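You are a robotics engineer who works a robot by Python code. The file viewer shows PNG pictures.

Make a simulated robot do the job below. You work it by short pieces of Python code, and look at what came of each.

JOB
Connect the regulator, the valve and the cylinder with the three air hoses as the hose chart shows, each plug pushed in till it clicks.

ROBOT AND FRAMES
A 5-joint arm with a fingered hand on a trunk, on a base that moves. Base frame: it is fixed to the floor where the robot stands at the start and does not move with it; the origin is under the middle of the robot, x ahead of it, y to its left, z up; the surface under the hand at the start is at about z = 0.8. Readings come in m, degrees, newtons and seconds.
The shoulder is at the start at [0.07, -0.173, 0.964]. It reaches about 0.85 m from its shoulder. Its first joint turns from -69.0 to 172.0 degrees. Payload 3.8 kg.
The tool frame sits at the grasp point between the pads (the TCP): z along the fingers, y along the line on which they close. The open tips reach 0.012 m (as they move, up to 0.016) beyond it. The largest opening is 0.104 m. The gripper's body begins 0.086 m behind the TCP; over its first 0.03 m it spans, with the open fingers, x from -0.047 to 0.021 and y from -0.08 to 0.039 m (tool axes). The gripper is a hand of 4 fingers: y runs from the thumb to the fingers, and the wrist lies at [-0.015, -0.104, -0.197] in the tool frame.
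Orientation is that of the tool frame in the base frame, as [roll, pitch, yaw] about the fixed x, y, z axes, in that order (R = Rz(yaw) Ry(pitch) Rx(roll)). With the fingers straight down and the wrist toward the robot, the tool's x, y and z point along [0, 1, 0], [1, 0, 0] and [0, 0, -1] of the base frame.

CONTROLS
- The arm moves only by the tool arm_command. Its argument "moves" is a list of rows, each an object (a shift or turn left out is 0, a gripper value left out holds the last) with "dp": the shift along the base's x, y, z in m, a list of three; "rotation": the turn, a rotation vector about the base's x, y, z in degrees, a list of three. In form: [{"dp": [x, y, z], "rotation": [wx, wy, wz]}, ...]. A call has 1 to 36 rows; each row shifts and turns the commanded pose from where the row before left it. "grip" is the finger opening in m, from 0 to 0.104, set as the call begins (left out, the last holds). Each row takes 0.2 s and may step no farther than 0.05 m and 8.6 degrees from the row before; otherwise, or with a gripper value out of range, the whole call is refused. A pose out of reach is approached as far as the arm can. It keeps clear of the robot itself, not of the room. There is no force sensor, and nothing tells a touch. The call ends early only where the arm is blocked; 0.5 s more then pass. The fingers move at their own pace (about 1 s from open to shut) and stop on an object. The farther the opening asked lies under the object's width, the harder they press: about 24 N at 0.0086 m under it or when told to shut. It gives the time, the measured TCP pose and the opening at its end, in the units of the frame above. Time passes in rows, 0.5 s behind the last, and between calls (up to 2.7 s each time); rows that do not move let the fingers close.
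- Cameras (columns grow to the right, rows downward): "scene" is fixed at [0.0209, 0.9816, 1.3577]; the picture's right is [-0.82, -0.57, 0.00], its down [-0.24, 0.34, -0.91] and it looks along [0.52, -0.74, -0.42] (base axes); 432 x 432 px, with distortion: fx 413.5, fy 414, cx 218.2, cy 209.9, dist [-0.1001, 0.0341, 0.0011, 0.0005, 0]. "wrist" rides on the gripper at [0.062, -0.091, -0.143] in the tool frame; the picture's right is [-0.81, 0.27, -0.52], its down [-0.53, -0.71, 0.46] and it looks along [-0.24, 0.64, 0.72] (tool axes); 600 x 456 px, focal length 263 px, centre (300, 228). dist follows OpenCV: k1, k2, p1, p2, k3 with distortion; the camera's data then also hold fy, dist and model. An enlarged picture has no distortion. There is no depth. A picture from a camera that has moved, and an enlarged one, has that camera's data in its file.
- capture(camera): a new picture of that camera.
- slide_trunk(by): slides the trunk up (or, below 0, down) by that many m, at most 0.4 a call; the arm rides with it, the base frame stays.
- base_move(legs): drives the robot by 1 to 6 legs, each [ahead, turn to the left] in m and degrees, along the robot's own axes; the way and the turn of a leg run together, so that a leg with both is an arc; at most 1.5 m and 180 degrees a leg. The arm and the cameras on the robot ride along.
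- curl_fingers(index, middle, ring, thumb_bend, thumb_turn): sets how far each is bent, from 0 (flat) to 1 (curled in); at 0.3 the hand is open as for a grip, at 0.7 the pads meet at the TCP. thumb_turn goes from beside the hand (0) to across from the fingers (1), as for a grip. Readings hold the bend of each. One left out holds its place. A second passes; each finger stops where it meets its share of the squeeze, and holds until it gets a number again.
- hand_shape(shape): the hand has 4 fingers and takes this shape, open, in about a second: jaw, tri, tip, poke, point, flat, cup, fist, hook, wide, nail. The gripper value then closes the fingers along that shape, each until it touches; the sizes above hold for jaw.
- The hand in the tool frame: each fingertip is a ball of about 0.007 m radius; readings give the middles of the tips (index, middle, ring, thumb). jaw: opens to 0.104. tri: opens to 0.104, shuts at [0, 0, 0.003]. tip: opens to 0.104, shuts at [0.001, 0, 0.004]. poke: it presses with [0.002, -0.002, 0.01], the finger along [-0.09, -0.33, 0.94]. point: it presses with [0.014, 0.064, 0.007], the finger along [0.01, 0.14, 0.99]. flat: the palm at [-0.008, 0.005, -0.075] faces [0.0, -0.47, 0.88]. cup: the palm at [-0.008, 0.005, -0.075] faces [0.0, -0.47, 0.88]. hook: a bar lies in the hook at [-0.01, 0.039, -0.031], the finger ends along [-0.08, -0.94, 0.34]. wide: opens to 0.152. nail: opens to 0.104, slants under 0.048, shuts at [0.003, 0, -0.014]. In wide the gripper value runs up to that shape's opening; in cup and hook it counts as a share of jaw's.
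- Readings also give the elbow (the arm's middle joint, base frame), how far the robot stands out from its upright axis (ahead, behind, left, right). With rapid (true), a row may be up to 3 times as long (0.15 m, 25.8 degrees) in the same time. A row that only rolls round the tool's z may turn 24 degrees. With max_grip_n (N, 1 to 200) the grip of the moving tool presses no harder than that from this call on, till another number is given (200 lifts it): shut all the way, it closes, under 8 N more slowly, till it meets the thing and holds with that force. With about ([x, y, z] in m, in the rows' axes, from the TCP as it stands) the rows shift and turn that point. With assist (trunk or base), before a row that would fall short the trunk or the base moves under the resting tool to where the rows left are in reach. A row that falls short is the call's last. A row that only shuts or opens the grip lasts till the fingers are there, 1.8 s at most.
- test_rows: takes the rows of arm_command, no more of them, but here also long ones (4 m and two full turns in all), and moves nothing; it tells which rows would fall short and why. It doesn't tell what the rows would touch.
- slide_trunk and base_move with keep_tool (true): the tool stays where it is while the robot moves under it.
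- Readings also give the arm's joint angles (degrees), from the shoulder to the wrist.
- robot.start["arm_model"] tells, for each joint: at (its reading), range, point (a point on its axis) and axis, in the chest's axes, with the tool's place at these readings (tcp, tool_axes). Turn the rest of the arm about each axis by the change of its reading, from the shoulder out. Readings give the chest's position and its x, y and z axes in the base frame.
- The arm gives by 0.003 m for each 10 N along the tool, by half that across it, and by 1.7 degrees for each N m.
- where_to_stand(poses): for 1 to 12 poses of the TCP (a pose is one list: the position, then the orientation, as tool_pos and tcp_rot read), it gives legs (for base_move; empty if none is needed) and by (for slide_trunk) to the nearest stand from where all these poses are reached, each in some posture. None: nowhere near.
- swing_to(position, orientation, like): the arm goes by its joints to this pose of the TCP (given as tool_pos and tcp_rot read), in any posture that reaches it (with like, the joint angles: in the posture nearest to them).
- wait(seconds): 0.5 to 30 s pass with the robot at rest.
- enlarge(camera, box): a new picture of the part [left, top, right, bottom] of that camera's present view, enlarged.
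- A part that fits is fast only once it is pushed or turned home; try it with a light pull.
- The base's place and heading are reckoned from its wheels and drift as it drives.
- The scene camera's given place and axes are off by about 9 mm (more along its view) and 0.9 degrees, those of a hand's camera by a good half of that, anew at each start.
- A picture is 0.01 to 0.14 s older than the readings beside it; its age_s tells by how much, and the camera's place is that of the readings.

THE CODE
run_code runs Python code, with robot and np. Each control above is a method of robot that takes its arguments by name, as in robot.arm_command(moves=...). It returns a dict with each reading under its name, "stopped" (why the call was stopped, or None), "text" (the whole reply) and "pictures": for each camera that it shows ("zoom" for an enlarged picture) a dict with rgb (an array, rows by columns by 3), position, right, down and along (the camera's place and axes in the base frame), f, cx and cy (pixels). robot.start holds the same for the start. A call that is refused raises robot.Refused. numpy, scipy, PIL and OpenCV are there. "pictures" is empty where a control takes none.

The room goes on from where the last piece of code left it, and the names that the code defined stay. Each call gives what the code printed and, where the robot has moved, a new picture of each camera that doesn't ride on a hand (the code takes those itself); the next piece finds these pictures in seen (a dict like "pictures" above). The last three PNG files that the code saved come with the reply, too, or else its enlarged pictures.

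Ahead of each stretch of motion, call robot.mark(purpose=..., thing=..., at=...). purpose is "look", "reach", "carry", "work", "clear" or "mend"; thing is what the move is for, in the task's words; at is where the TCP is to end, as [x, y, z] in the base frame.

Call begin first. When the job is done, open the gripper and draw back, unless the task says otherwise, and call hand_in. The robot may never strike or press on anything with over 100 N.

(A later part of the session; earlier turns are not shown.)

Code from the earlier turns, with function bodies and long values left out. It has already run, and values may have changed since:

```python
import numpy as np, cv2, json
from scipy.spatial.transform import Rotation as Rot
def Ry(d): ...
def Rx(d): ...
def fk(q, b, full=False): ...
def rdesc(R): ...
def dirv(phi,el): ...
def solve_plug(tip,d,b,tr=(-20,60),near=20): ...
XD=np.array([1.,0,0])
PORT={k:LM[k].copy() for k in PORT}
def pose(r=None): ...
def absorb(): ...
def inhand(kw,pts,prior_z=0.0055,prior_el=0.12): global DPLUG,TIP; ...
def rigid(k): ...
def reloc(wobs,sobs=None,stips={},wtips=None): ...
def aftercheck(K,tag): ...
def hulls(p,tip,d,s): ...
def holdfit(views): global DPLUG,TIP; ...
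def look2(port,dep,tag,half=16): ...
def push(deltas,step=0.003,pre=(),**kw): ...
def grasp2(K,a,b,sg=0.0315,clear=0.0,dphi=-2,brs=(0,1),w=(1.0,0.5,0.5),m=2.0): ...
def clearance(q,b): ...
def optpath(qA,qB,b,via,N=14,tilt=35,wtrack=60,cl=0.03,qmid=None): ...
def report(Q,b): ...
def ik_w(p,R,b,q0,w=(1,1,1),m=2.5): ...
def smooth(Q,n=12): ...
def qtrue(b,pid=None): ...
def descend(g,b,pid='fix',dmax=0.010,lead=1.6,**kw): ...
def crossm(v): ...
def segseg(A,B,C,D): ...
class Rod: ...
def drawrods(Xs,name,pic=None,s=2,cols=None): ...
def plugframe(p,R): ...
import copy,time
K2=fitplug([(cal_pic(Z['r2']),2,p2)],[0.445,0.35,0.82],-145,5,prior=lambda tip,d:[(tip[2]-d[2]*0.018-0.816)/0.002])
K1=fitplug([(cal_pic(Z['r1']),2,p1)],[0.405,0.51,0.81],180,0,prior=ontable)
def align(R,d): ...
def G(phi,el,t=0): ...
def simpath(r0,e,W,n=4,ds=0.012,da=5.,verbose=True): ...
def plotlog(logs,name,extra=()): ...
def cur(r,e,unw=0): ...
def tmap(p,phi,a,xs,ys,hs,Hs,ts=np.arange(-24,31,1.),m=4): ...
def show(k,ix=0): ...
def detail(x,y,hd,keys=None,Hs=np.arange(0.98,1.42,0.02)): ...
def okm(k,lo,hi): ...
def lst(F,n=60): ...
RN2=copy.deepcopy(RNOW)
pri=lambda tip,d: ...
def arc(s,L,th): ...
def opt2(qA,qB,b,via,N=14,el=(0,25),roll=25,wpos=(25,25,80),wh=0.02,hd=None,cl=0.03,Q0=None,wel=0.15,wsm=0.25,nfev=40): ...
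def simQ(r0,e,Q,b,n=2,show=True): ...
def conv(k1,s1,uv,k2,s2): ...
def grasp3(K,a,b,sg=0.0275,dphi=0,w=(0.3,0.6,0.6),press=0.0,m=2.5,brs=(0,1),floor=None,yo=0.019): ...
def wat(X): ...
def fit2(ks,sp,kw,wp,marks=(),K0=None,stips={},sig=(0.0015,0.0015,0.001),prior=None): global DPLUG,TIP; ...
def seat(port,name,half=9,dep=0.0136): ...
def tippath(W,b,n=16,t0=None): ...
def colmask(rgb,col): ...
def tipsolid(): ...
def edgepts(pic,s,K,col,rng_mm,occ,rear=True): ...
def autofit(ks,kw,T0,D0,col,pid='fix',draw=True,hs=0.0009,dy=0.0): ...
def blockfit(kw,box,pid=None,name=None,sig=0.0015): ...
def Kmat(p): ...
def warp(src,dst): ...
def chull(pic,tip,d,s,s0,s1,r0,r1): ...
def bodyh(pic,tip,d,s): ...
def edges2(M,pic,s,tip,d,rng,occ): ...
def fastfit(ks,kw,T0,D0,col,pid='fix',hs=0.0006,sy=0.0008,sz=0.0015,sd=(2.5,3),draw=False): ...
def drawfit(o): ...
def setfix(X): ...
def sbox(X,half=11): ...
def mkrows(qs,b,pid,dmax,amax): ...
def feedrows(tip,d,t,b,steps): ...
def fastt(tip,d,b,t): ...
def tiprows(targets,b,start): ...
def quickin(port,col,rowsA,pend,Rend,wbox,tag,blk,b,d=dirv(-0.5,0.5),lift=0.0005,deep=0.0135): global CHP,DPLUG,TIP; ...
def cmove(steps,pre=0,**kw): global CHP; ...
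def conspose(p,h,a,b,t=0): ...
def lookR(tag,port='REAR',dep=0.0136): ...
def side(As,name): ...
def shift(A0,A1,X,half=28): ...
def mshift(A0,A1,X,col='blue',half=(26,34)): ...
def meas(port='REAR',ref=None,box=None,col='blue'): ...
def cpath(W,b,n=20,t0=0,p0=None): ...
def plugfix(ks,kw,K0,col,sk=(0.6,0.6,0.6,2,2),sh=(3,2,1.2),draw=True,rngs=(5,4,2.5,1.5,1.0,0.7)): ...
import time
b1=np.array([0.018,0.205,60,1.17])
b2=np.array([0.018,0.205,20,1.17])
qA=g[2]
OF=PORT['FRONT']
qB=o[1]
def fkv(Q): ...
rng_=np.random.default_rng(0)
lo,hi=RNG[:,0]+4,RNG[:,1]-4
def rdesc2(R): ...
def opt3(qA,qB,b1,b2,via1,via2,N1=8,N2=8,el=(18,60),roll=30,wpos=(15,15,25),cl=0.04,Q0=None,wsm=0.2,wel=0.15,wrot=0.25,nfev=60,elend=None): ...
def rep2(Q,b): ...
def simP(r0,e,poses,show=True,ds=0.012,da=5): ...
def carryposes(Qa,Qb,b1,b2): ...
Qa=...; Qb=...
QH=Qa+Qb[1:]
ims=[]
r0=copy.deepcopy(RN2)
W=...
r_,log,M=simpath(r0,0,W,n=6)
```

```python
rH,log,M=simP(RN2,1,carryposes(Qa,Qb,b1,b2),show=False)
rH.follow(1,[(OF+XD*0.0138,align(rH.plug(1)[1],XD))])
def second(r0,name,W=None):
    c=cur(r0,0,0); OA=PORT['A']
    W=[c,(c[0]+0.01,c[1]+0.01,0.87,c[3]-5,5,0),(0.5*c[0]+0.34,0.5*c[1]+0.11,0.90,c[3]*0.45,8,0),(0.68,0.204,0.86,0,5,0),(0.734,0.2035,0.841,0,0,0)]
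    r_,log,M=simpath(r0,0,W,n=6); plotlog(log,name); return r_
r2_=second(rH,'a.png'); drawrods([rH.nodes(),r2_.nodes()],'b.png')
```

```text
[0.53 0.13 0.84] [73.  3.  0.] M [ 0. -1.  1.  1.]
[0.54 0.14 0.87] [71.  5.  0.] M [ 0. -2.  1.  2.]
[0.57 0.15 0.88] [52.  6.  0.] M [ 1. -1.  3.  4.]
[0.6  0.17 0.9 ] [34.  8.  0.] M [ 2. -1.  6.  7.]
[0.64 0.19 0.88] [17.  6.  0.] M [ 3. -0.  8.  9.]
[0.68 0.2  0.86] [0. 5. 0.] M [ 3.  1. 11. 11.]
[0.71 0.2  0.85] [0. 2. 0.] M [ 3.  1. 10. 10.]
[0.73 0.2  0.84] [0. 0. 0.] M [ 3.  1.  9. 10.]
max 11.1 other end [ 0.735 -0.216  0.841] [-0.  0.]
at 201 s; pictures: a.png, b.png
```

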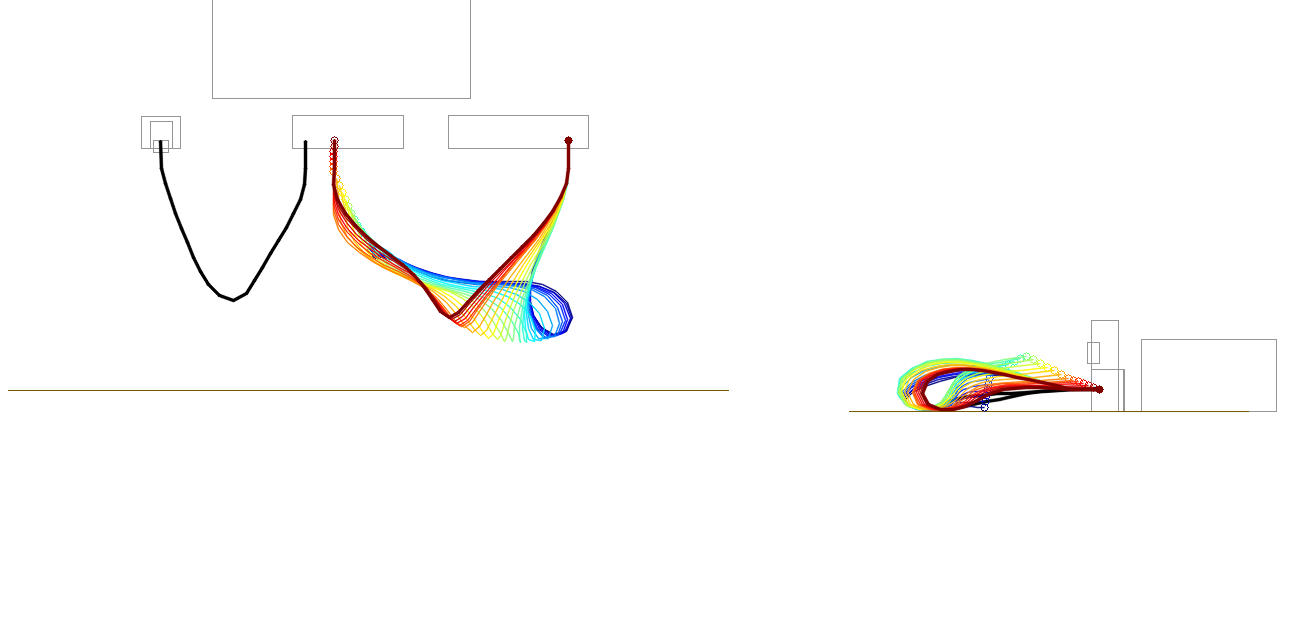

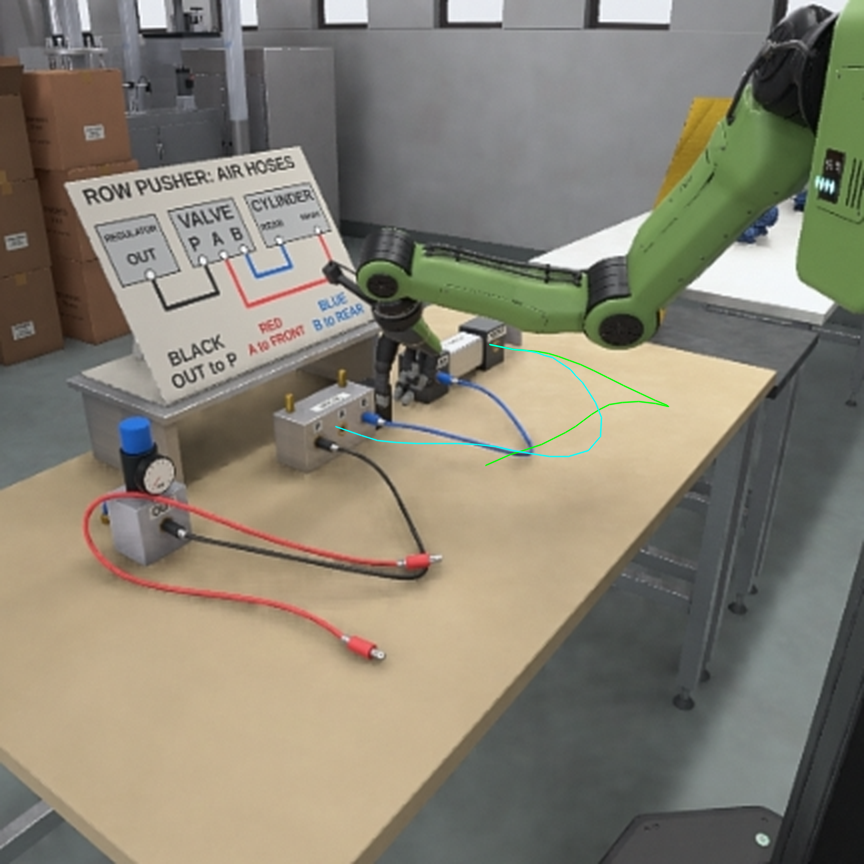

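```python
def simC(r0,e,poses,dts=None,kc=0.6,show=True,ds=0.026,da=9):
    """with creep of the plug in the pinch: kc deg/s per unit of moment"""
    r=copy.deepcopy(r0); log=[r.nodes()]; M=[]; t0,R0_=r.plug(e); ti,Ri=plugframe(*poses[0]); A=Ri.T@align(R0_,Ri[:,0]); pit=0; tw=0; Pt=[]
    for i,(p,R) in enumerate(poses):
        ti,Ri=plugframe(p,R); C=Ry(pit)@Rx(tw); Rn=Ri@C; tn=ti-Ri[:,0]*0.0295+Rn[:,0]*0.0295
        r.follow(e,[(tn,Rn@A)],ds=ds,da=da); log.append(r.nodes()); k=-1 if e else 1
        m=(Ri.T@r.R[k]@r.moment(e))/0.009*(-1 if e else 1); M.append(m); dt=0.2 if dts is None else dts[i]; pit+=kc*m[1]*dt; tw+=kc*m[0]*dt; Pt.append(pit)
    M=np.array(M); o=1-e; Pt=np.array(Pt)
    if show: print(np.vstack([M.T,Pt]).round(0).astype(int))
    print('  rows',len(poses),'max My',np.abs(M[:,1]).max().round(1),'max M',np.linalg.norm(M,axis=1).max().round(1),'creep max/end',np.abs(Pt).max().round(1),Pt[-1].round(1),'other end',r.plug(o)[0].round(3),np.round(rdesc(r.plug(o)[1])[:2],0))
    return r,log,M,Pt
QS=lo+(hi-lo)*rng_.random((6000000,5)); PS,RS,pts_=fkv(QS)
rr=np.hypot(PS[:,0],PS[:,1]); an=np.degrees(np.arctan2(PS[:,1],PS[:,0])); hh=(np.degrees(np.arctan2(RS[:,1,0],RS[:,0,0]))-an+90)%360-90; ee=np.degrees(np.arcsin(RS[:,2,0])); rl=np.degrees(np.arctan2(-RS[:,2,1],-RS[:,2,2]))
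m=(an>-70)&(an<-15)&(rr>0.42)&(rr<0.8)&(PS[:,2]>-0.33)&(PS[:,2]<0.16)&(ee>2)&(ee<75)&(np.abs(rl)<100)&(hh>20)&(hh<215)&(pts_[2][:,2]>-0.24)
QS,PS,RS,rr,an,hh,ee,rl=[a[m] for a in (QS,PS,RS,rr,an,hh,ee,rl)]; del pts_; print(len(QS))
for h in range(200,20,-20):
    s='%3d'%h
    for nm_,k2 in (('roll<-30',rl<-30),('mid',abs(rl)<=30),('roll>30',rl>30)):
        k=(abs(hh-h)<5)&k2&(PS[:,2]>-0.1)&(rr<0.62)&(ee>35)
        if k.sum():
            i=np.where(k)[0]; j=i[np.argmin(abs(ee[i]-52)+100*abs(rr[i]-0.52)+0.5*abs(an[i]+42)+100*abs(PS[i,2]-0.02))]; s+=' | %s el %2d rl %3d r %.2f z %5.2f an %d'%(QS[j].round().astype(int),ee[j],rl[j],rr[j],PS[j,2],an[j])
        else: s+=' | '+' '*58
    print(s)
```

```text
112603
200 | [  0 104  88  84 144] el 50 rl -31 r 0.50 z  0.03 an -40 | [ -8 108  79  97 137] el 50 rl -23 r 0.51 z  0.01 an -45 |                                                           
180 | [  2  94 103  53 145] el 51 rl -48 r 0.51 z  0.01 an -30 | [-24 128  75 100 134] el 49 rl  12 r 0.51 z -0.00 an -43 | [-28 129  89 110 135] el 68 rl  30 r 0.44 z -0.01 an -46
160 | [  8 110 101  50 162] el 52 rl -30 r 0.52 z  0.09 an -30 | [-21 126  70 104 146] el 52 rl  19 r 0.52 z  0.03 an -44 | [-27 136  75 107 143] el 50 rl  36 r 0.49 z  0.02 an -42
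140 | [  2 111 117   9 161] el 52 rl -35 r 0.57 z  0.05 an -24 | [-19 121  66  89 160] el 52 rl  18 r 0.59 z  0.02 an -42 | [-23 129  72  99 159] el 50 rl  39 r 0.52 z  0.03 an -41
120 | [ -4 112 136 -26 164] el 53 rl -33 r 0.55 z -0.01 an -21 | [-25 124  61  88 165] el 48 rl  28 r 0.61 z  0.00 an -42 | [-28 122  72 101 167] el 55 rl  60 r 0.52 z -0.02 an -43
100 | [-11 110 135 -42 163] el 51 rl -33 r 0.61 z -0.05 an -26 | [   1  140  136  -18 -164] el 53 rl -17 r 0.53 z  0.04 an -18 | [  -9  119   68  110 -164] el 51 rl  74 r 0.51 z  0.10 an -47
 80 | [  41   30  139 -106   67] el 43 rl -37 r 0.62 z  0.00 an -29 | [  -1  136  123   21 -162] el 51 rl  20 r 0.49 z  0.02 an -19 | [ -15  118   79   92 -166] el 51 rl  75 r 0.52 z  0.03 an -40
 60 |                                                            | [ -12  140  111   10 -150] el 54 rl  21 r 0.61 z  0.02 an -22 | [  -8  111   77   91 -152] el 52 rl  88 r 0.54 z  0.06 an -41
 40 |                                                            | [ -23  141  132  -26 -139] el 54 rl  29 r 0.57 z -0.09 an -20 | [ -12  105   91   65 -151] el 51 rl  96 r 0.55 z -0.01 an -34
at 201 s; pictures: none, as the robot has not moved
```

```python
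import io,contextlib
CAND=[]
def tryc(via1,via2,el,roll,wpos=(30,30,50),Q0=None,ks=(10,),bb=(b1,b2),qa=None,qb=None,N1=10,N2=9):
    with contextlib.redirect_stdout(io.StringIO()):
        Qa,Qb=opt3(qA if qa is None else qa,qB if qb is None else qb,bb[0],bb[1],via1,via2,N1=N1,N2=N2,wpos=wpos,el=el,roll=roll,Q0=Q0,nfev=35)
    Q=Qa+Qb[1:]
    for k in ks:
        P=carryposes(Q[:k+1],Q[k:],*bb); print(len(CAND),'k',k,'top',[ (fk(Q[i],bb[0] if i<=k else bb[1])[0].round(2).tolist(),np.round(rdesc2(fk(Q[i],bb[0] if i<=k else bb[1])[1])).tolist()) for i in (4,7,10)])
        o=simC(RN2,1,P,show=False); CAND.append((Q,k,bb,o))
t_=time.time()
tryc([(0.43,0.36,0.92),(0.44,0.36,1.10),(0.52,0.30,1.25)],[(0.56,-0.14,1.14),(0.63,-0.21,0.94)],(22,60),40,ks=(10,))
tryc([(0.43,0.36,0.92),(0.44,0.36,1.10),(0.52,0.30,1.25)],[(0.56,-0.14,1.14),(0.63,-0.21,0.94)],(40,65),60,ks=(10,8))
tryc([(0.44,0.38,0.98),(0.46,0.42,1.2),(0.55,0.36,1.3)],[(0.56,-0.14,1.16),(0.63,-0.21,0.94)],(35,65),60,ks=(10,8),wpos=(40,40,90))
tryc([(0.44,0.38,0.98),(0.46,0.42,1.2),(0.55,0.36,1.3)],[(0.56,-0.14,1.16),(0.63,-0.21,0.94)],(15,65),70,ks=(10,8),wpos=(40,40,90))
print(time.time()-t_)
```

```text
0 k 10 top [([0.43, 0.48, 0.93], [179.0, 19.0, -24.0]), ([0.54, 0.5, 1.09], [143.0, 19.0, -48.0]), ([0.63, 0.39, 1.22], [102.0, 24.0, -52.0])]
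  rows 38 max My 17.2 max M 19.1 creep max/end 21.9 -11.8 other end [0.529 0.203 0.809] [87.  0.]
1 k 10 top [([0.43, 0.48, 0.94], [-178.0, 24.0, -25.0]), ([0.51, 0.52, 1.1], [150.0, 29.0, -47.0]), ([0.64, 0.41, 1.23], [115.0, 34.0, -63.0])]
  rows 39 max My 15.0 max M 16.9 creep max/end 18.4 -8.6 other end [0.542 0.206 0.809] [ 88. -14.]
2 k 8 top [([0.43, 0.48, 0.94], [-178.0, 24.0, -25.0]), ([0.51, 0.52, 1.1], [150.0, 29.0, -47.0]), ([0.62, -0.03, 1.23], [75.0, 34.0, -63.0])]
  rows 40 max My 16.8 max M 17.4 creep max/end 21.2 -10.0 other end [0.525 0.194 0.809] [ 89. -11.]
3 k 10 top [([0.45, 0.45, 1.02], [-152.0, 29.0, -33.0]), ([0.47, 0.54, 1.21], [178.0, 29.0, -55.0]), ([0.61, 0.44, 1.29], [130.0, 33.0, -73.0])]
  rows 43 max My 13.3 max M 13.8 creep max/end 12.2 -3.0 other end [0.577 0.218 0.809] [ 81. -16.]
4 k 8 top [([0.45, 0.45, 1.02], [-152.0, 29.0, -33.0]), ([0.47, 0.54, 1.21], [178.0, 29.0, -55.0]), ([0.62, 0.01, 1.29], [90.0, 33.0, -73.0])]
  rows 43 max My 14.8 max M 15.4 creep max/end 15.9 -5.1 other end [0.574 0.207 0.816] [ 82. -13.]
5 k 10 top [([0.45, 0.46, 1.02], [-150.0, 20.0, -32.0]), ([0.47, 0.54, 1.21], [176.0, 12.0, -54.0]), ([0.61, 0.43, 1.29], [126.0, 19.0, -72.0])]
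  rows 42 max My 15.2 max M 15.8 creep max/end 16.1 -5.9 other end [0.624 0.2   0.838] [73. -4.]
6 k 8 top [([0.45, 0.46, 1.02], [-150.0, 20.0, -32.0]), ([0.47, 0.54, 1.21], [176.0, 12.0, -54.0]), ([0.62, 0.0, 1.29], [86.0, 19.0, -72.0])]
  rows 43 max My 15.7 max M 16.3 creep max/end 21.3 -10.4 other end [0.608 0.196 0.837] [76. -3.]
109.51202440261841
at 201 s; pictures: none, as the robot has not moved
```

```python
Q,k,bb,o=CAND[3]; rep2(Q[:k+1],b1); print(); rep2(Q[k:],b2); print(np.vstack([o[2].T,o[3]]).round().astype(int)); plotlog(o[1],'a.png')
t_=time.time()
tryc([(0.43,0.38,0.98),(0.44,0.42,1.18),(0.52,0.36,1.28)],[(0.52,-0.10,1.14),(0.61,-0.2,0.93)],(42,70),70,ks=(10,9),wpos=(50,40,90),Q0=Q)
tryc([(0.43,0.38,0.98),(0.44,0.42,1.15),(0.50,0.38,1.25)],[(0.52,-0.08,1.12),(0.60,-0.19,0.92)],(32,70),80,ks=(10,),wpos=(70,30,90),Q0=Q)
print(time.time()-t_)
```

```text
[-54. 119. 105.  31.  73.] [0.47  0.374 0.818] [-147.   12.   -1.] elbow [0.53 0.16 1.25] clear 0.003
[-48. 114. 103.  42.  79.] [0.456 0.379 0.86 ] [-147.   19.  -10.] elbow [0.53 0.13 1.24] clear 0.043
[-41. 108. 103.  50.  86.] [0.448 0.39  0.908] [-147.   25.  -19.] elbow [0.52 0.1  1.23] clear 0.088
[-31. 104. 104.  52.  95.] [0.448 0.413 0.961] [-148.   28.  -26.] elbow [0.52 0.07 1.22] clear 0.139
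[-20. 100. 107.  47. 106.] [0.449 0.449 1.022] [-152.   29.  -33.] elbow [0.51 0.06 1.22] clear 0.195
[ -9.  98. 112.  34. 116.] [0.451 0.491 1.093] [-159.   28.  -40.] elbow [0.51 0.04 1.21] clear 0.232
[  1.  98. 120.  13. 125.] [0.456 0.526 1.162] [-169.   28.  -47.] elbow [0.51 0.04 1.22] clear 0.281
[  7.  99. 129. -12. 130.] [0.471 0.54  1.214] [178.  29. -55.] elbow [0.5  0.03 1.23] clear 0.321
[ 10. 100. 137. -38. 131.] [0.503 0.527 1.252] [163.  29. -63.] elbow [0.5  0.03 1.23] clear 0.328
[ 12. 101. 140. -61. 130.] [0.552 0.491 1.278] [147.  31. -69.] elbow [0.5  0.03 1.24] clear 0.32
[ 13. 101. 140. -80. 128.] [0.605 0.439 1.29 ] [130.  33. -73.] elbow [0.5  0.03 1.24] clear 0.285

[ 13. 101. 140. -80. 128.] [0.618 0.006 1.29 ] [ 90.  33. -73.] elbow [ 0.27 -0.24  1.24] clear 0.283
[ 11.  96. 140. -94. 122.] [ 0.616 -0.048  1.258] [ 74.  35. -68.] elbow [ 0.28 -0.24  1.21] clear 0.279
[  10.   90.  140. -105.  118.] [ 0.606 -0.086  1.212] [ 58.  35. -60.] elbow [ 0.28 -0.24  1.18] clear 0.272
[   7.   84.  136. -111.  114.] [ 0.607 -0.12   1.156] [ 45.  33. -51.] elbow [ 0.29 -0.24  1.14] clear 0.256
[   5.   76.  129. -111.  110.] [ 0.617 -0.152  1.085] [ 33.  29. -40.] elbow [ 0.29 -0.23  1.09] clear 0.209
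[   5.   68.  118. -109.  106.] [ 0.624 -0.181  1.007] [ 22.  24. -30.] elbow [ 0.29 -0.21  1.04] clear 0.141
[   9.   60.  107. -107.  101.] [ 0.634 -0.2    0.943] [ 14.  18. -21.] elbow [ 0.29 -0.19  1.01] clear 0.092
[  16.   53.   94. -105.   95.] [ 0.649 -0.212  0.898] [  8.  13. -14.] elbow [ 0.31 -0.16  0.98] clear 0.062
[  25.   48.   79. -103.   89.] [ 0.666 -0.216  0.864] [ 3.  8. -6.] elbow [ 0.34 -0.13  0.98] clear 0.039
[  35.   45.   63. -101.   83.] [ 0.679 -0.216  0.843] [0. 2. 1.] elbow [ 0.38 -0.1   0.99] clear 0.021
[[  0   0   0   0   0   0   0   0   0   0   0   0   0   0   0   1   1   1   1   1   2   2   2   2   2   2   2   2   2   2   2   2   2   2   3   3   3   3   4   4   3   3   2]
 [  4   4   3   2   1   0  -1  -2  -3  -4  -4  -4  -5  -5  -5  -6  -6  -6  -5  -5  -4  -4  -4  -4  -4  -4  -4  -4  -4  -4  -4  -4  -4  -4   0   3   6   8  10  11  12  13  13]
 [  1   1   1   1   0  -1  -2  -3  -4  -4  -4  -4  -5  -5  -5  -6  -7  -7  -8  -9  -9 -10 -10 -10 -11 -11 -10 -10 -11 -11 -10 -10 -10  -9  -7  -6  -5  -4  -3  -2  -2  -2  -3]
 [  0   1   1   2   2   2   2   1   1   0   0   0  -1  -2  -2  -3  -4  -4  -5  -6  -6  -7  -7  -8  -8  -8  -9  -9 -10 -10 -11 -11 -12 -12 -12 -12 -11 -10  -9  -8  -6  -5  -3]]
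7 k 10 top [([0.44, 0.44, 1.02], [-148.0, 30.0, -32.0]), ([0.44, 0.53, 1.19], [-174.0, 31.0, -51.0]), ([0.58, 0.47, 1.28], [140.0, 35.0, -70.0])]
  rows 43 max My 11.4 max M 13.2 creep max/end 11.5 -3.2 other end [0.532 0.213 0.809] [ 90. -12.]
8 k 9 top [([0.44, 0.44, 1.02], [-148.0, 30.0, -32.0]), ([0.44, 0.53, 1.19], [-174.0, 31.0, -51.0]), ([0.62, 0.05, 1.28], [100.0, 35.0, -70.0])]
  rows 43 max My 10.3 max M 12.3 creep max/end 13.6 -5.4 other end [0.515 0.207 0.809] [ 92. -11.]
9 k 10 top [([0.43, 0.45, 1.01], [-152.0, 28.0, -27.0]), ([0.44, 0.53, 1.16], [-174.0, 29.0, -43.0]), ([0.53, 0.51, 1.24], [150.0, 29.0, -62.0])]
  rows 41 max My 11.1 max M 13.3 creep max/end 18.1 -15.8 other end [0.468 0.22  0.809] [109.  -7.]
52.341872692108154
at 201 s; pictures: a.png
```

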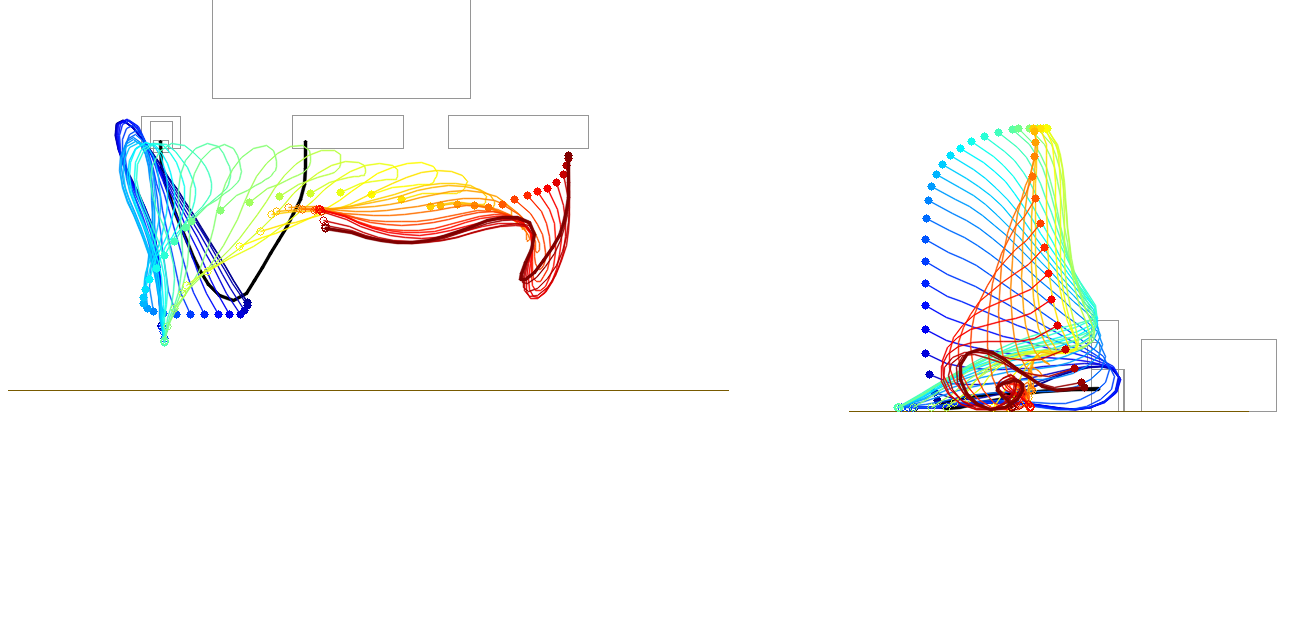

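```python
for i,(Q,k,bb,o) in enumerate(CAND): print(i,'My',o[2][-10:,1].round().astype(int),'Mz',o[2][-4:,2].round().astype(int),'Mx',o[2][-1,0].round(),'creep',o[3][-1].round())
for i,nm_ in ((7,'a.png'),(9,'b.png')):
    Q,k,bb,o=CAND[i]; print(np.vstack([o[2].T,o[3]]).round().astype(int)); plotlog(o[1],nm_)
    r_,log,M,Pt=simC(RN2,1,carryposes(Q[:k+1],Q[k:],*bb),kc=0.0,ds=0.013,da=5)
```

```text
0 My [-5 -2  2  4  8 11 13 15 16 16] Mz [-3 -3 -5 -7] Mx 2.0 creep -12.0
1 My [-4 -2  2  5  7 10 13 14 15 15] Mz [0 1 1 0] Mx 3.0 creep -9.0
2 My [-4  0  3  6  9 12 14 16 17 16] Mz [ 0  0 -1 -2] Mx 2.0 creep -10.0
3 My [-4  0  3  6  8 10 11 12 13 13] Mz [-2 -2 -2 -3] Mx 2.0 creep -3.0
4 My [-2  1  4  7  9 11 13 14 15 14] Mz [-2 -2 -4 -5] Mx 2.0 creep -5.0
5 My [-5 -1  3  6  9 11 13 14 15 15] Mz [-2 -2 -4 -5] Mx 2.0 creep -6.0
6 My [-4  0  3  7  9 12 14 15 16 16] Mz [ 0  0 -3 -4] Mx 2.0 creep -10.0
7 My [-3  0  3  5  8 10 11 11 11 11] Mz [2 2 1 1] Mx 4.0 creep -3.0
8 My [-2  1  3  6  8 10 10 10 10 10] Mz [2 3 2 2] Mx 4.0 creep -5.0
9 My [-4 -5 -3  0  4  7  7  4 -1 -1] Mz [ 4  0 -7 -6] Mx 5.0 creep -16.0
[[  0   0   0   0   0   0   0   0   0   0   0   0   0   0   0   0   1   1   1   1   1   1   1   1   2   2   2   2   2   2   2   2   2   2   2   3   3   4   4   5   4   4   4]
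 [  4   4   3   2   1   0  -1  -2  -3  -3  -3  -4  -4  -4  -5  -5  -5  -4  -4  -4  -4  -4  -4  -4  -5  -5  -5  -5  -4  -4  -4  -4  -4  -3   0   3   5   8  10  11  11  11  11]
 [  1   1   1   0   0  -1  -2  -3  -4  -4  -4  -4  -4  -4  -5  -5  -6  -7  -8  -8  -9  -9  -9 -10 -10 -11 -12 -11 -11 -10 -10  -9  -9  -8  -7  -5  -4  -2   0   2   2   1   1]
 [  0   1   1   1   2   2   2   1   1   1   0   0  -1  -1  -2  -2  -3  -3  -4  -4  -5  -5  -6  -7  -7  -8  -8  -9  -9 -10 -10 -11 -11 -12 -12 -11 -11 -10  -8  -7  -6  -4  -3]]
[[  0   0   0   0   0   0   0   0   0   0   0   0   0   0   0   0   0   1   1   1   1   1   0   0   0   0   0   0   0   0   1   1   1   1   1   1   2   2   3   3   2   1   0]
 [  4   4   3   2   2   1   0  -2  -3  -3  -4  -4  -4  -5  -5  -5  -5  -4  -4  -4  -4  -4  -4  -4  -4  -5  -4  -5  -4  -4  -4  -4  -5  -3   1   3   6   8  10  12  13  12  11]
 [  1   1   1   0   0  -1  -2  -3  -4  -4  -4  -4  -4  -5  -5  -6  -6  -7  -8  -8  -9  -9  -9 -10 -10 -11 -10 -10 -10 -10 -10  -9  -8  -7  -7  -6  -6  -5  -4  -4  -5  -6  -7]
 [  0   0   0   0   0   0   0   0   0   0   0   0   0   0   0   0   0   0   0   0   0   0   0   0   0   0   0   0   0   0   0   0   0   0   0   0   0   0   0   0   0   0   0]]
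  rows 43 max My 13.1 max M 14.1 creep max/end 0.0 0.0 other end [0.562 0.21  0.809] [75. -9.]
[[  0   0   0   0   0   0   0   0   0   0   0   0   0   0   0   1   1   1   1   2   2   2   2   2   2   3   3   3   3   4   4   4   4   4   4   4   5   6   6   5   5]
 [  4   3   3   2   1  -1  -2  -3  -4  -4  -4  -5  -5  -6  -6  -7  -7  -9 -11 -11 -10  -8  -8  -8  -8  -7  -6  -5  -4  -3  -3  -4  -5  -3   0   4   7   7   4  -1  -1]
 [  1   1   0   0  -1  -1  -2  -3  -3  -3  -3  -4  -4  -4  -5  -5  -6  -6  -7  -7  -9  -9  -9 -10 -10 -11 -11 -10  -9  -9  -9  -9  -8  -6  -4  -1   3   4   0  -7  -6]
 [  0   1   1   1   1   1   1   1   0   0  -1  -1  -2  -2  -3  -4  -5  -6  -7  -9 -10 -11 -12 -13 -13 -14 -15 -16 -16 -16 -17 -17 -18 -18 -18 -18 -17 -16 -16 -16 -16]]
[[  0   0   0   0   0   0   0   0   0   0   0   0   0   0   0   0   0   0   0   0   0   0   0   0   0   0   0   0   0   0   1   1   1   1   2   2   3   3   2   1   0]
 [  4   4   3   2   1   0  -1  -3  -4  -4  -4  -5  -5  -5  -6  -5  -5  -6  -6  -6  -6  -6  -7  -7  -7  -6  -5  -5  -5  -5  -5  -3  -1   2   5   8  11  13  13  13  12]
 [  1   1   0   0  -1  -1  -2  -3  -3  -3  -4  -4  -4  -5  -6  -6  -7  -8  -8  -9  -9  -9 -10 -10 -10 -10 -10 -10  -9  -9  -8  -8  -7  -6  -6  -4  -3  -3  -4  -7  -8]
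 [  0   0   0   0   0   0   0   0   0   0   0   0   0   0   0   0   0   0   0   0   0   0   0   0   0   0   0   0   0   0   0   0   0   0   0   0   0   0   0   0   0]]
  rows 41 max My 12.9 max M 14.4 creep max/end 0.0 0.0 other end [0.531 0.2   0.809] [88.  0.]
at 201 s; pictures: a.png, b.png
```

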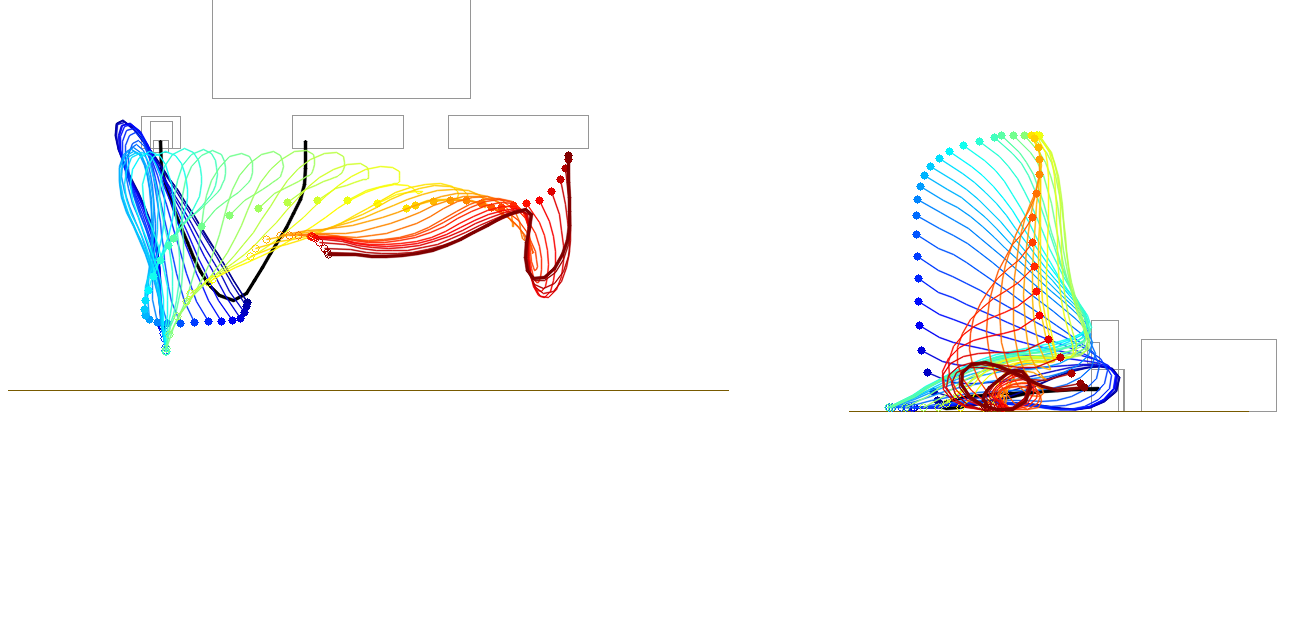

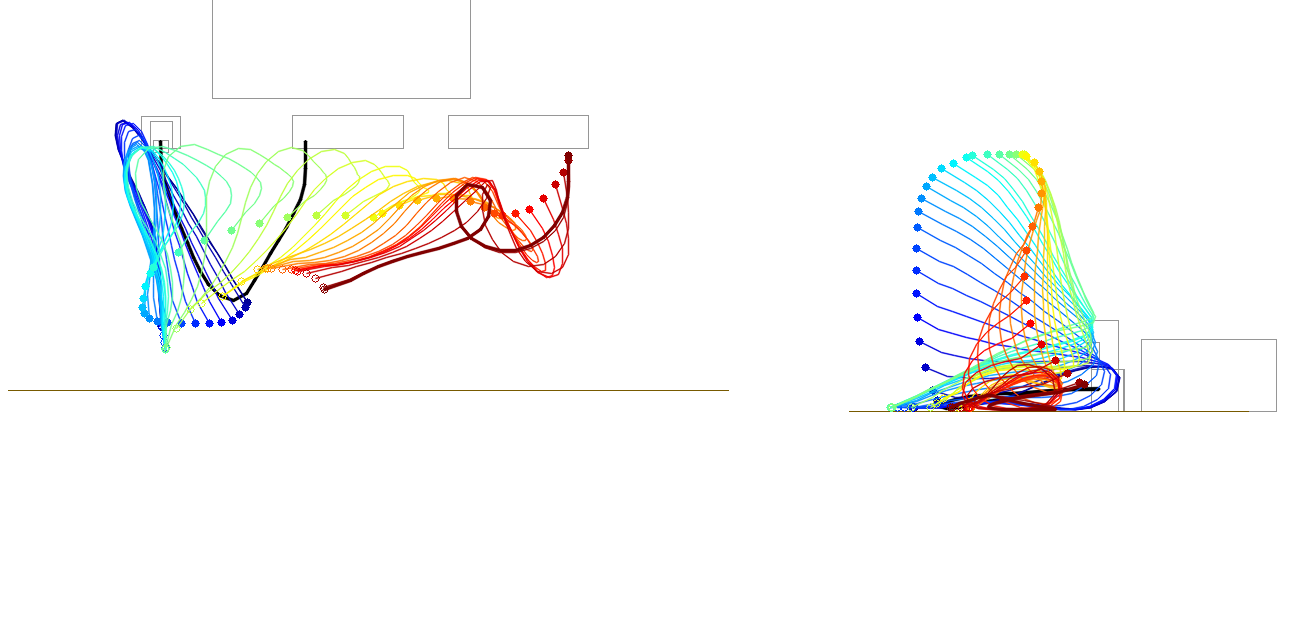

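```python
Q7=CAND[7][0]
def tryd(b1_,b2_,via1,via2,el,roll,slide=0,wpos=(50,40,90),ks=(10,),Q0=Q7,kc=0.3):
    b0=b1_-[0,0,0,slide]; qa=grasp3(K2,11.6,b0,sg=0.0295)[2]; o=solve_plug(OF-XD*0.012,dirv(0,2),b2_,tr=(-16,24),near=0); qb=o[1]
    with contextlib.redirect_stdout(io.StringIO()):
        Qa,Qb=opt3(qa,qb,b1_,b2_,via1,via2,N1=10,N2=9,wpos=wpos,el=el,roll=roll,Q0=Q0,nfev=30)
    Q=Qa+Qb[1:]
    for k in ks:
        P=([fk(qa,b0+[0,0,0,slide*f]) for f in np.arange(8)/8] if slide else [])+carryposes(Q[:k+1],Q[k:],b1_,b2_)
        print(len(CAND),'k',k,'roll at port',round(o[0],1),[ (fk(Q[i],b1_ if i<=k else b2_)[0].round(2).tolist(),np.round(rdesc2(fk(Q[i],b1_ if i<=k else b2_)[1])).tolist()) for i in (7,10,12,14)])
        o2=simC(RN2,1,P,show=False,kc=kc,ds=0.018,da=6); CAND.append((Q,k,(b1_,b2_,slide),o2)); print('  end M',o2[2][-1].round(),'bend at',o2[0].nodes()[14].round(2))
t_=time.time(); B=lambda hd,h:np.array([0.018,0.205,hd,h])
tryd(B(70,1.245),B(18,1.245),[(0.43,0.38,0.98),(0.44,0.42,1.18),(0.50,0.42,1.28)],[(0.50,-0.14,1.15),(0.60,-0.21,0.95)],(35,70),70)
tryd(B(60,1.31),B(22,1.31),[(0.44,0.39,1.08),(0.44,0.44,1.22),(0.52,0.40,1.28)],[(0.52,-0.12,1.17),(0.61,-0.2,0.97)],(30,70),60,slide=0.14)
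plotlog(CAND[-2][3][1],'a.png'); plotlog(CAND[-1][3][1],'b.png'); print(time.time()-t_)
```

```text
10 k 10 roll at port 5.7 [([0.45, 0.55, 1.19], [-147.0, 35.0, -44.0]), ([0.52, 0.58, 1.27], [147.0, 32.0, -58.0]), ([0.6, -0.1, 1.19], [54.0, 29.0, -50.0]), ([0.57, -0.15, 1.08], [32.0, 22.0, -35.0])]
  rows 44 max My 12.2 max M 14.6 creep max/end 7.3 -3.7 other end [0.56  0.187 0.809] [78.  0.]
  end M [ -2.   8. -11.] bend at [ 0.49 -0.19  0.8 ]
11 k 10 roll at port 4.4 [([0.44, 0.53, 1.22], [172.0, 28.0, -36.0]), ([0.58, 0.48, 1.27], [129.0, 28.0, -49.0]), ([0.61, -0.06, 1.21], [55.0, 26.0, -45.0]), ([0.58, -0.13, 1.1], [32.0, 20.0, -33.0])]
  rows 48 max My 11.9 max M 14.7 creep max/end 11.2 -7.6 other end [0.559 0.2   0.809] [75.  0.]
  end M [ -0.  11. -10.] bend at [ 0.5  -0.17  0.8 ]
32.18094182014465
at 201 s; pictures: a.png, b.png
```

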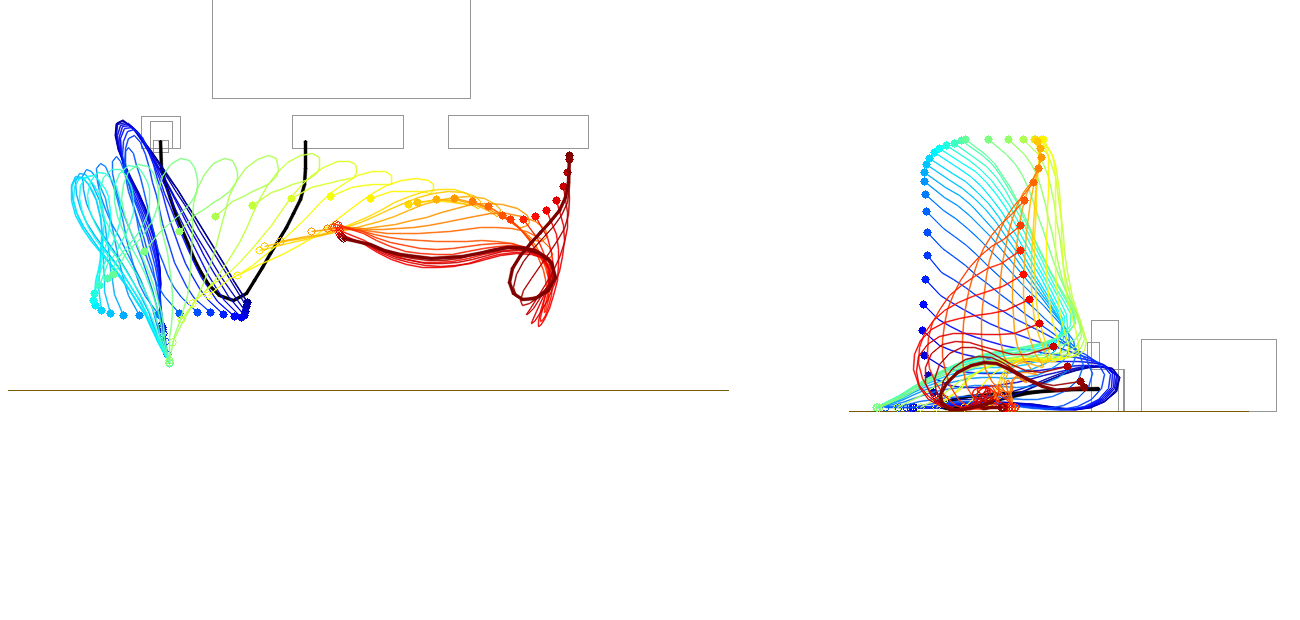

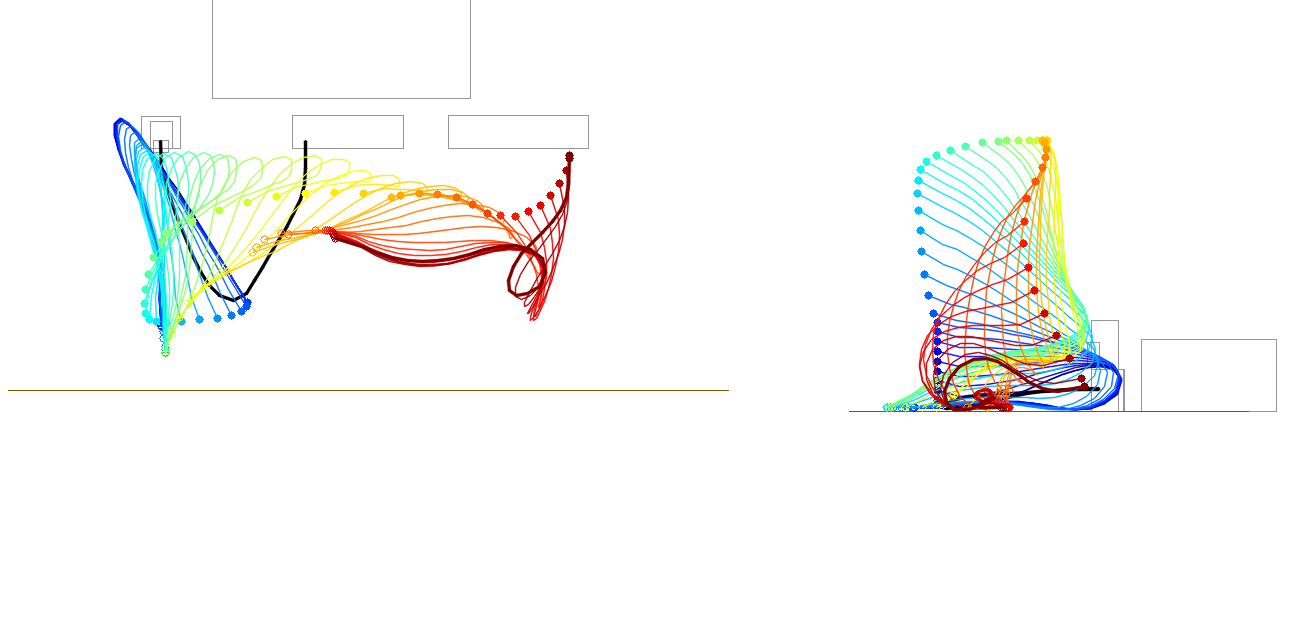

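```python
t_=time.time()
tryd(B(66,1.22),B(12,1.22),[(0.43,0.38,0.98),(0.44,0.42,1.16),(0.50,0.42,1.24)],[(0.44,-0.2,1.12),(0.50,-0.25,0.93)],(30,70),70,wpos=(70,40,90))
tryd(B(66,1.22),B(16,1.22),[(0.43,0.38,0.98),(0.44,0.42,1.14),(0.50,0.42,1.20)],[(0.46,-0.16,1.08),(0.52,-0.22,0.92)],(25,70),70,wpos=(70,40,90))
tryd(B(60,1.17),B(12,1.17),[(0.43,0.38,0.98),(0.44,0.42,1.14),(0.50,0.42,1.22)],[(0.44,-0.2,1.10),(0.50,-0.25,0.92)],(30,70),70,wpos=(70,40,90))
for i,n_ in zip((-3,-2,-1),'abc'): plotlog(CAND[i][3][1],n_+'.png'); print(np.vstack([CAND[i][3][2].T,CAND[i][3][3]]).round().astype(int))
print(time.time()-t_)
```

```text
12 k 10 roll at port 12.9 [([0.44, 0.55, 1.17], [-160.0, 31.0, -41.0]), ([0.55, 0.54, 1.23], [140.0, 27.0, -56.0]), ([0.55, -0.17, 1.15], [44.0, 24.0, -50.0]), ([0.51, -0.2, 1.04], [30.0, 18.0, -37.0])]
  rows 44 max My 12.7 max M 15.1 creep max/end 8.1 -4.2 other end [0.523 0.126 0.809] [77.  0.]
  end M [-3.  2. -9.] bend at [ 0.42 -0.24  0.8 ]
13 k 10 roll at port 7.6 [([0.44, 0.55, 1.14], [-161.0, 30.0, -37.0]), ([0.54, 0.55, 1.19], [139.0, 24.0, -50.0]), ([0.57, -0.13, 1.11], [47.0, 21.0, -46.0]), ([0.52, -0.16, 1.01], [32.0, 17.0, -34.0])]
  rows 43 max My 14.7 max M 15.4 creep max/end 10.8 -6.6 other end [0.481 0.179 0.809] [99. -0.]
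  end M [ 2. 15. -4.] bend at [ 0.6  -0.18  0.82]
14 k 10 roll at port 12.4 [([0.44, 0.52, 1.15], [-170.0, 28.0, -41.0]), ([0.55, 0.5, 1.21], [143.0, 27.0, -59.0]), ([0.56, -0.16, 1.14], [49.0, 25.0, -54.0]), ([0.52, -0.2, 1.02], [34.0, 18.0, -41.0])]
  rows 43 max My 14.2 max M 15.8 creep max/end 8.4 -3.6 other end [0.518 0.153 0.809] [87.  1.]
  end M [ -3.   6. -12.] bend at [ 0.52 -0.24  0.8 ]
[[  0   0   0   0   0   0  -1   0   0   0   0   0   0   0   0   0   0   1   1   1   1   1   1   1   1   1   1   1   1   1   2   2   2   2   2   2   3   3   3   3   2  -1  -3  -3]
 [  4   4   3   4   3   2   1   0  -2  -3  -4  -4  -5  -6  -6  -6  -6  -7  -7  -7  -8  -7  -7  -7  -7  -7  -7  -7  -7  -6  -6  -6  -6  -4  -1   2   4   6   9  12  13  11   5   2]
 [  1   0   0  -1  -1  -2  -3  -4  -4  -4  -4  -4  -4  -4  -5  -5  -5  -6  -6  -6  -7  -9  -9  -9 -10 -11 -10 -10 -10 -10  -9  -9 -10  -9  -8  -7  -6  -4  -3  -3  -6 -10 -11  -9]
 [  0   0   1   1   1   1   1   1   1   1   1   0   0   0  -1  -1  -1  -2  -2  -3  -3  -3  -4  -4  -5  -5  -6  -6  -6  -7  -7  -7  -8  -8  -8  -8  -8  -7  -7  -6  -5  -5  -4  -4]]
[[  0   0   0   0   0   0  -1  -1   0   0   0   0   0   0   0   0   0   0   0   0   1   1   1   1   1   1   1   1   2   2   2   2   2   2   3   3   3   4   4   5   4   3   2]
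 [  4   4   3   4   3   2   1   0  -2  -3  -4  -5  -5  -6  -6  -7  -7  -7  -8  -9 -11 -12 -11  -9  -8  -9  -9  -9  -9  -8  -7  -7  -6  -6  -5  -3   0   4   9  12  14  14  15]
 [  1   0   0  -1  -1  -2  -3  -4  -4  -4  -4  -4  -4  -4  -4  -4  -5  -5  -5  -6  -7  -7  -8  -9  -9 -10 -11 -10 -11 -11 -10 -10  -9  -9  -7  -6  -4  -1   2   3   2  -1  -4]
 [  0   0   1   1   1   1   1   1   1   1   1   0   0   0  -1  -1  -1  -2  -2  -3  -4  -4  -5  -5  -6  -7  -7  -8  -8  -9  -9 -10 -10 -10 -11 -11 -11 -11 -10  -9  -8  -8  -7]]
[[  0   0   0   0   0   0   0   0   0   0   0   0   0   0   0   0   0   1   1   1   1   1   1   1   1   1   1   1   2   2   2   2   2   3   3   4   4   4   4   3   1  -2  -3]
 [  4   4   3   3   1   0  -1  -3  -4  -4  -4  -5  -5  -6  -6  -7  -8  -8  -8  -8  -7  -7  -7  -7  -7  -7  -6  -6  -6  -6  -6  -4  -3   0   2   4   7  10  12  14  14   9   6]
 [  1   1   0   0  -1  -1  -2  -3  -4  -4  -4  -4  -4  -4  -5  -6  -7  -7  -8  -9  -9 -10 -10 -10 -10 -10 -10 -10 -10 -10 -10 -10  -8  -7  -6  -4  -2   0   1  -1  -7 -12 -12]
 [  0   0   1   1   1   1   1   1   0   0   0   0  -1  -1  -1  -2  -2  -3  -3  -4  -4  -4  -5  -5  -6  -6  -7  -7  -7  -8  -8  -8  -8  -8  -8  -8  -8  -7  -6  -5  -5  -4  -4]]
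69.21299958229065
at 201 s; pictures: a.png, b.png, c.png
```

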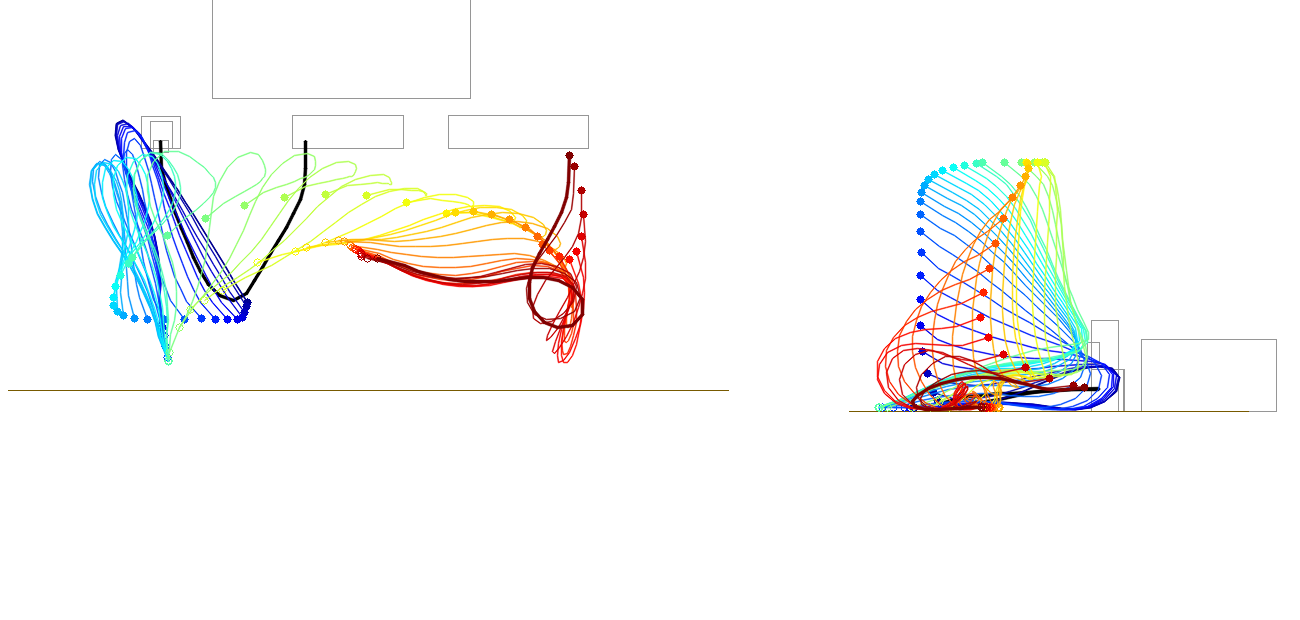

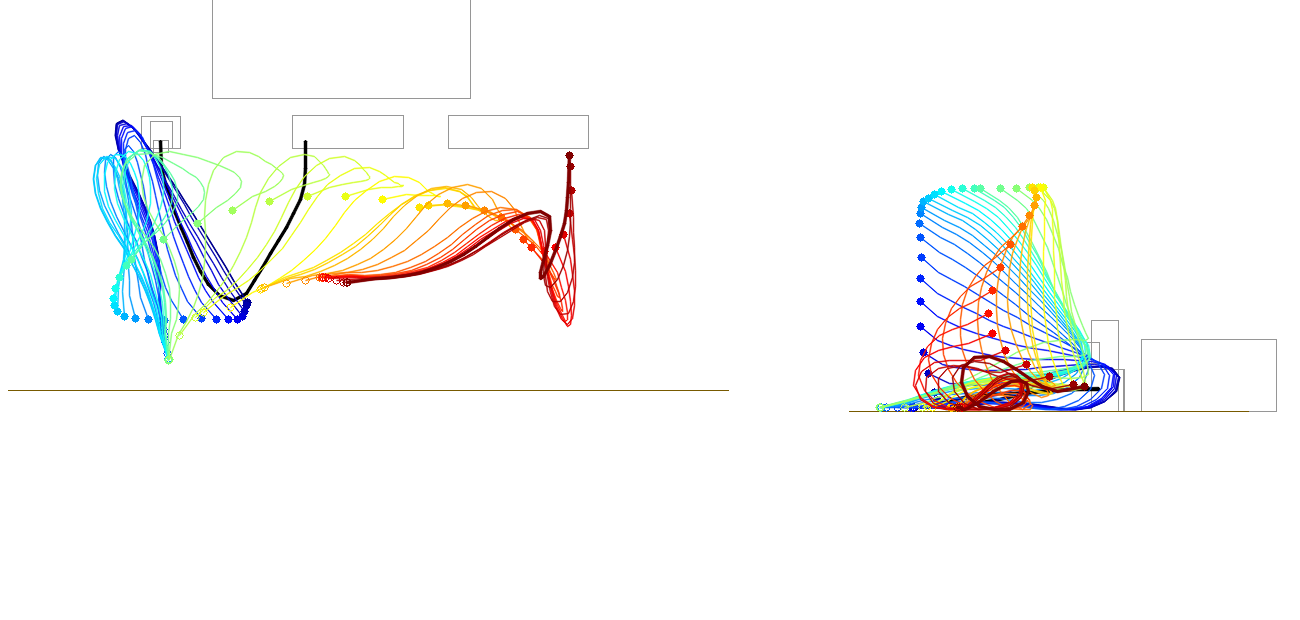

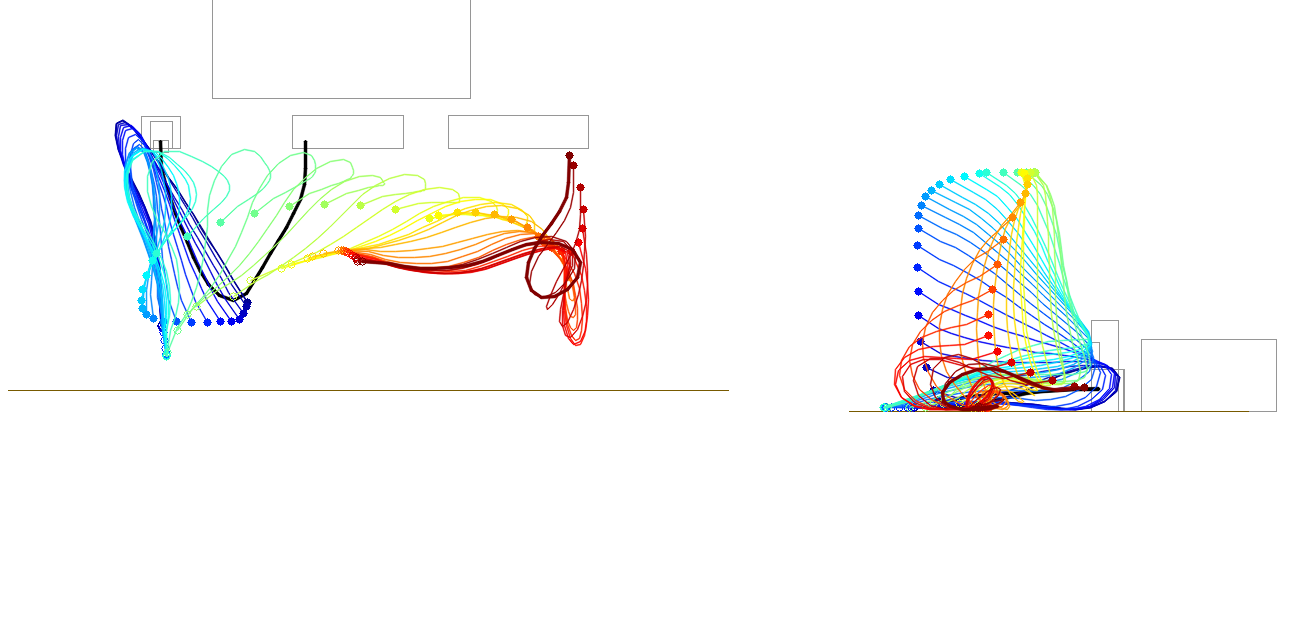

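```python
for hd,h in ((12,1.206),(13,1.206),(14,1.206),(15,1.206),(13,1.19)):
    print(hd,h,[ (round(o[2],1),o[3].round().tolist()) for o in [conspose([x,-0.2157,0.8445],0,a,B(hd,h),12) for x,a in ((0.68,2),(0.70,2),(0.714,3))]])
Q12=CAND[12][0]
tryd(B(64,1.206),B(13,1.206),[(0.43,0.38,0.98),(0.44,0.42,1.17),(0.50,0.42,1.26)],[(0.43,-0.2,1.13),(0.48,-0.25,0.94)],(30,70),70,wpos=(80,40,90),Q0=Q12)
Q,k,bb,o=CAND[-1]; rep2(Q[:k+1],bb[0]); print(); rep2(Q[k:],bb[1]); print(np.vstack([o[2].T,o[3]]).round().astype(int)); plotlog(o[1],'a.png')
```

```text
Traceback (most recent call last):
  File "code235", line 2, in <module>
    print(hd,h,[ (round(o[2],1),o[3].round().tolist()) for o in [conspose([x,-0.2157,0.8445],0,a,B(hd,h),12) for x,a in ((0.68,2),(0.70,2),(0.714,3))]])
                                                                 ~~~~~~~~^^^^^^^^^^^^^^^^^^^^^^^^^^^^^^^^^^^
  File "code189", line 4, in conspose
    for _ in range(5): e0=f(t); e1=f(t+0.3); t=t-e0*0.3/(e1-e0)
                                                 ~~^~~~
TypeError: unsupported operand type(s) for *: 'NoneType' and 'float'
at 201 s; pictures: none, as the robot has not moved
```

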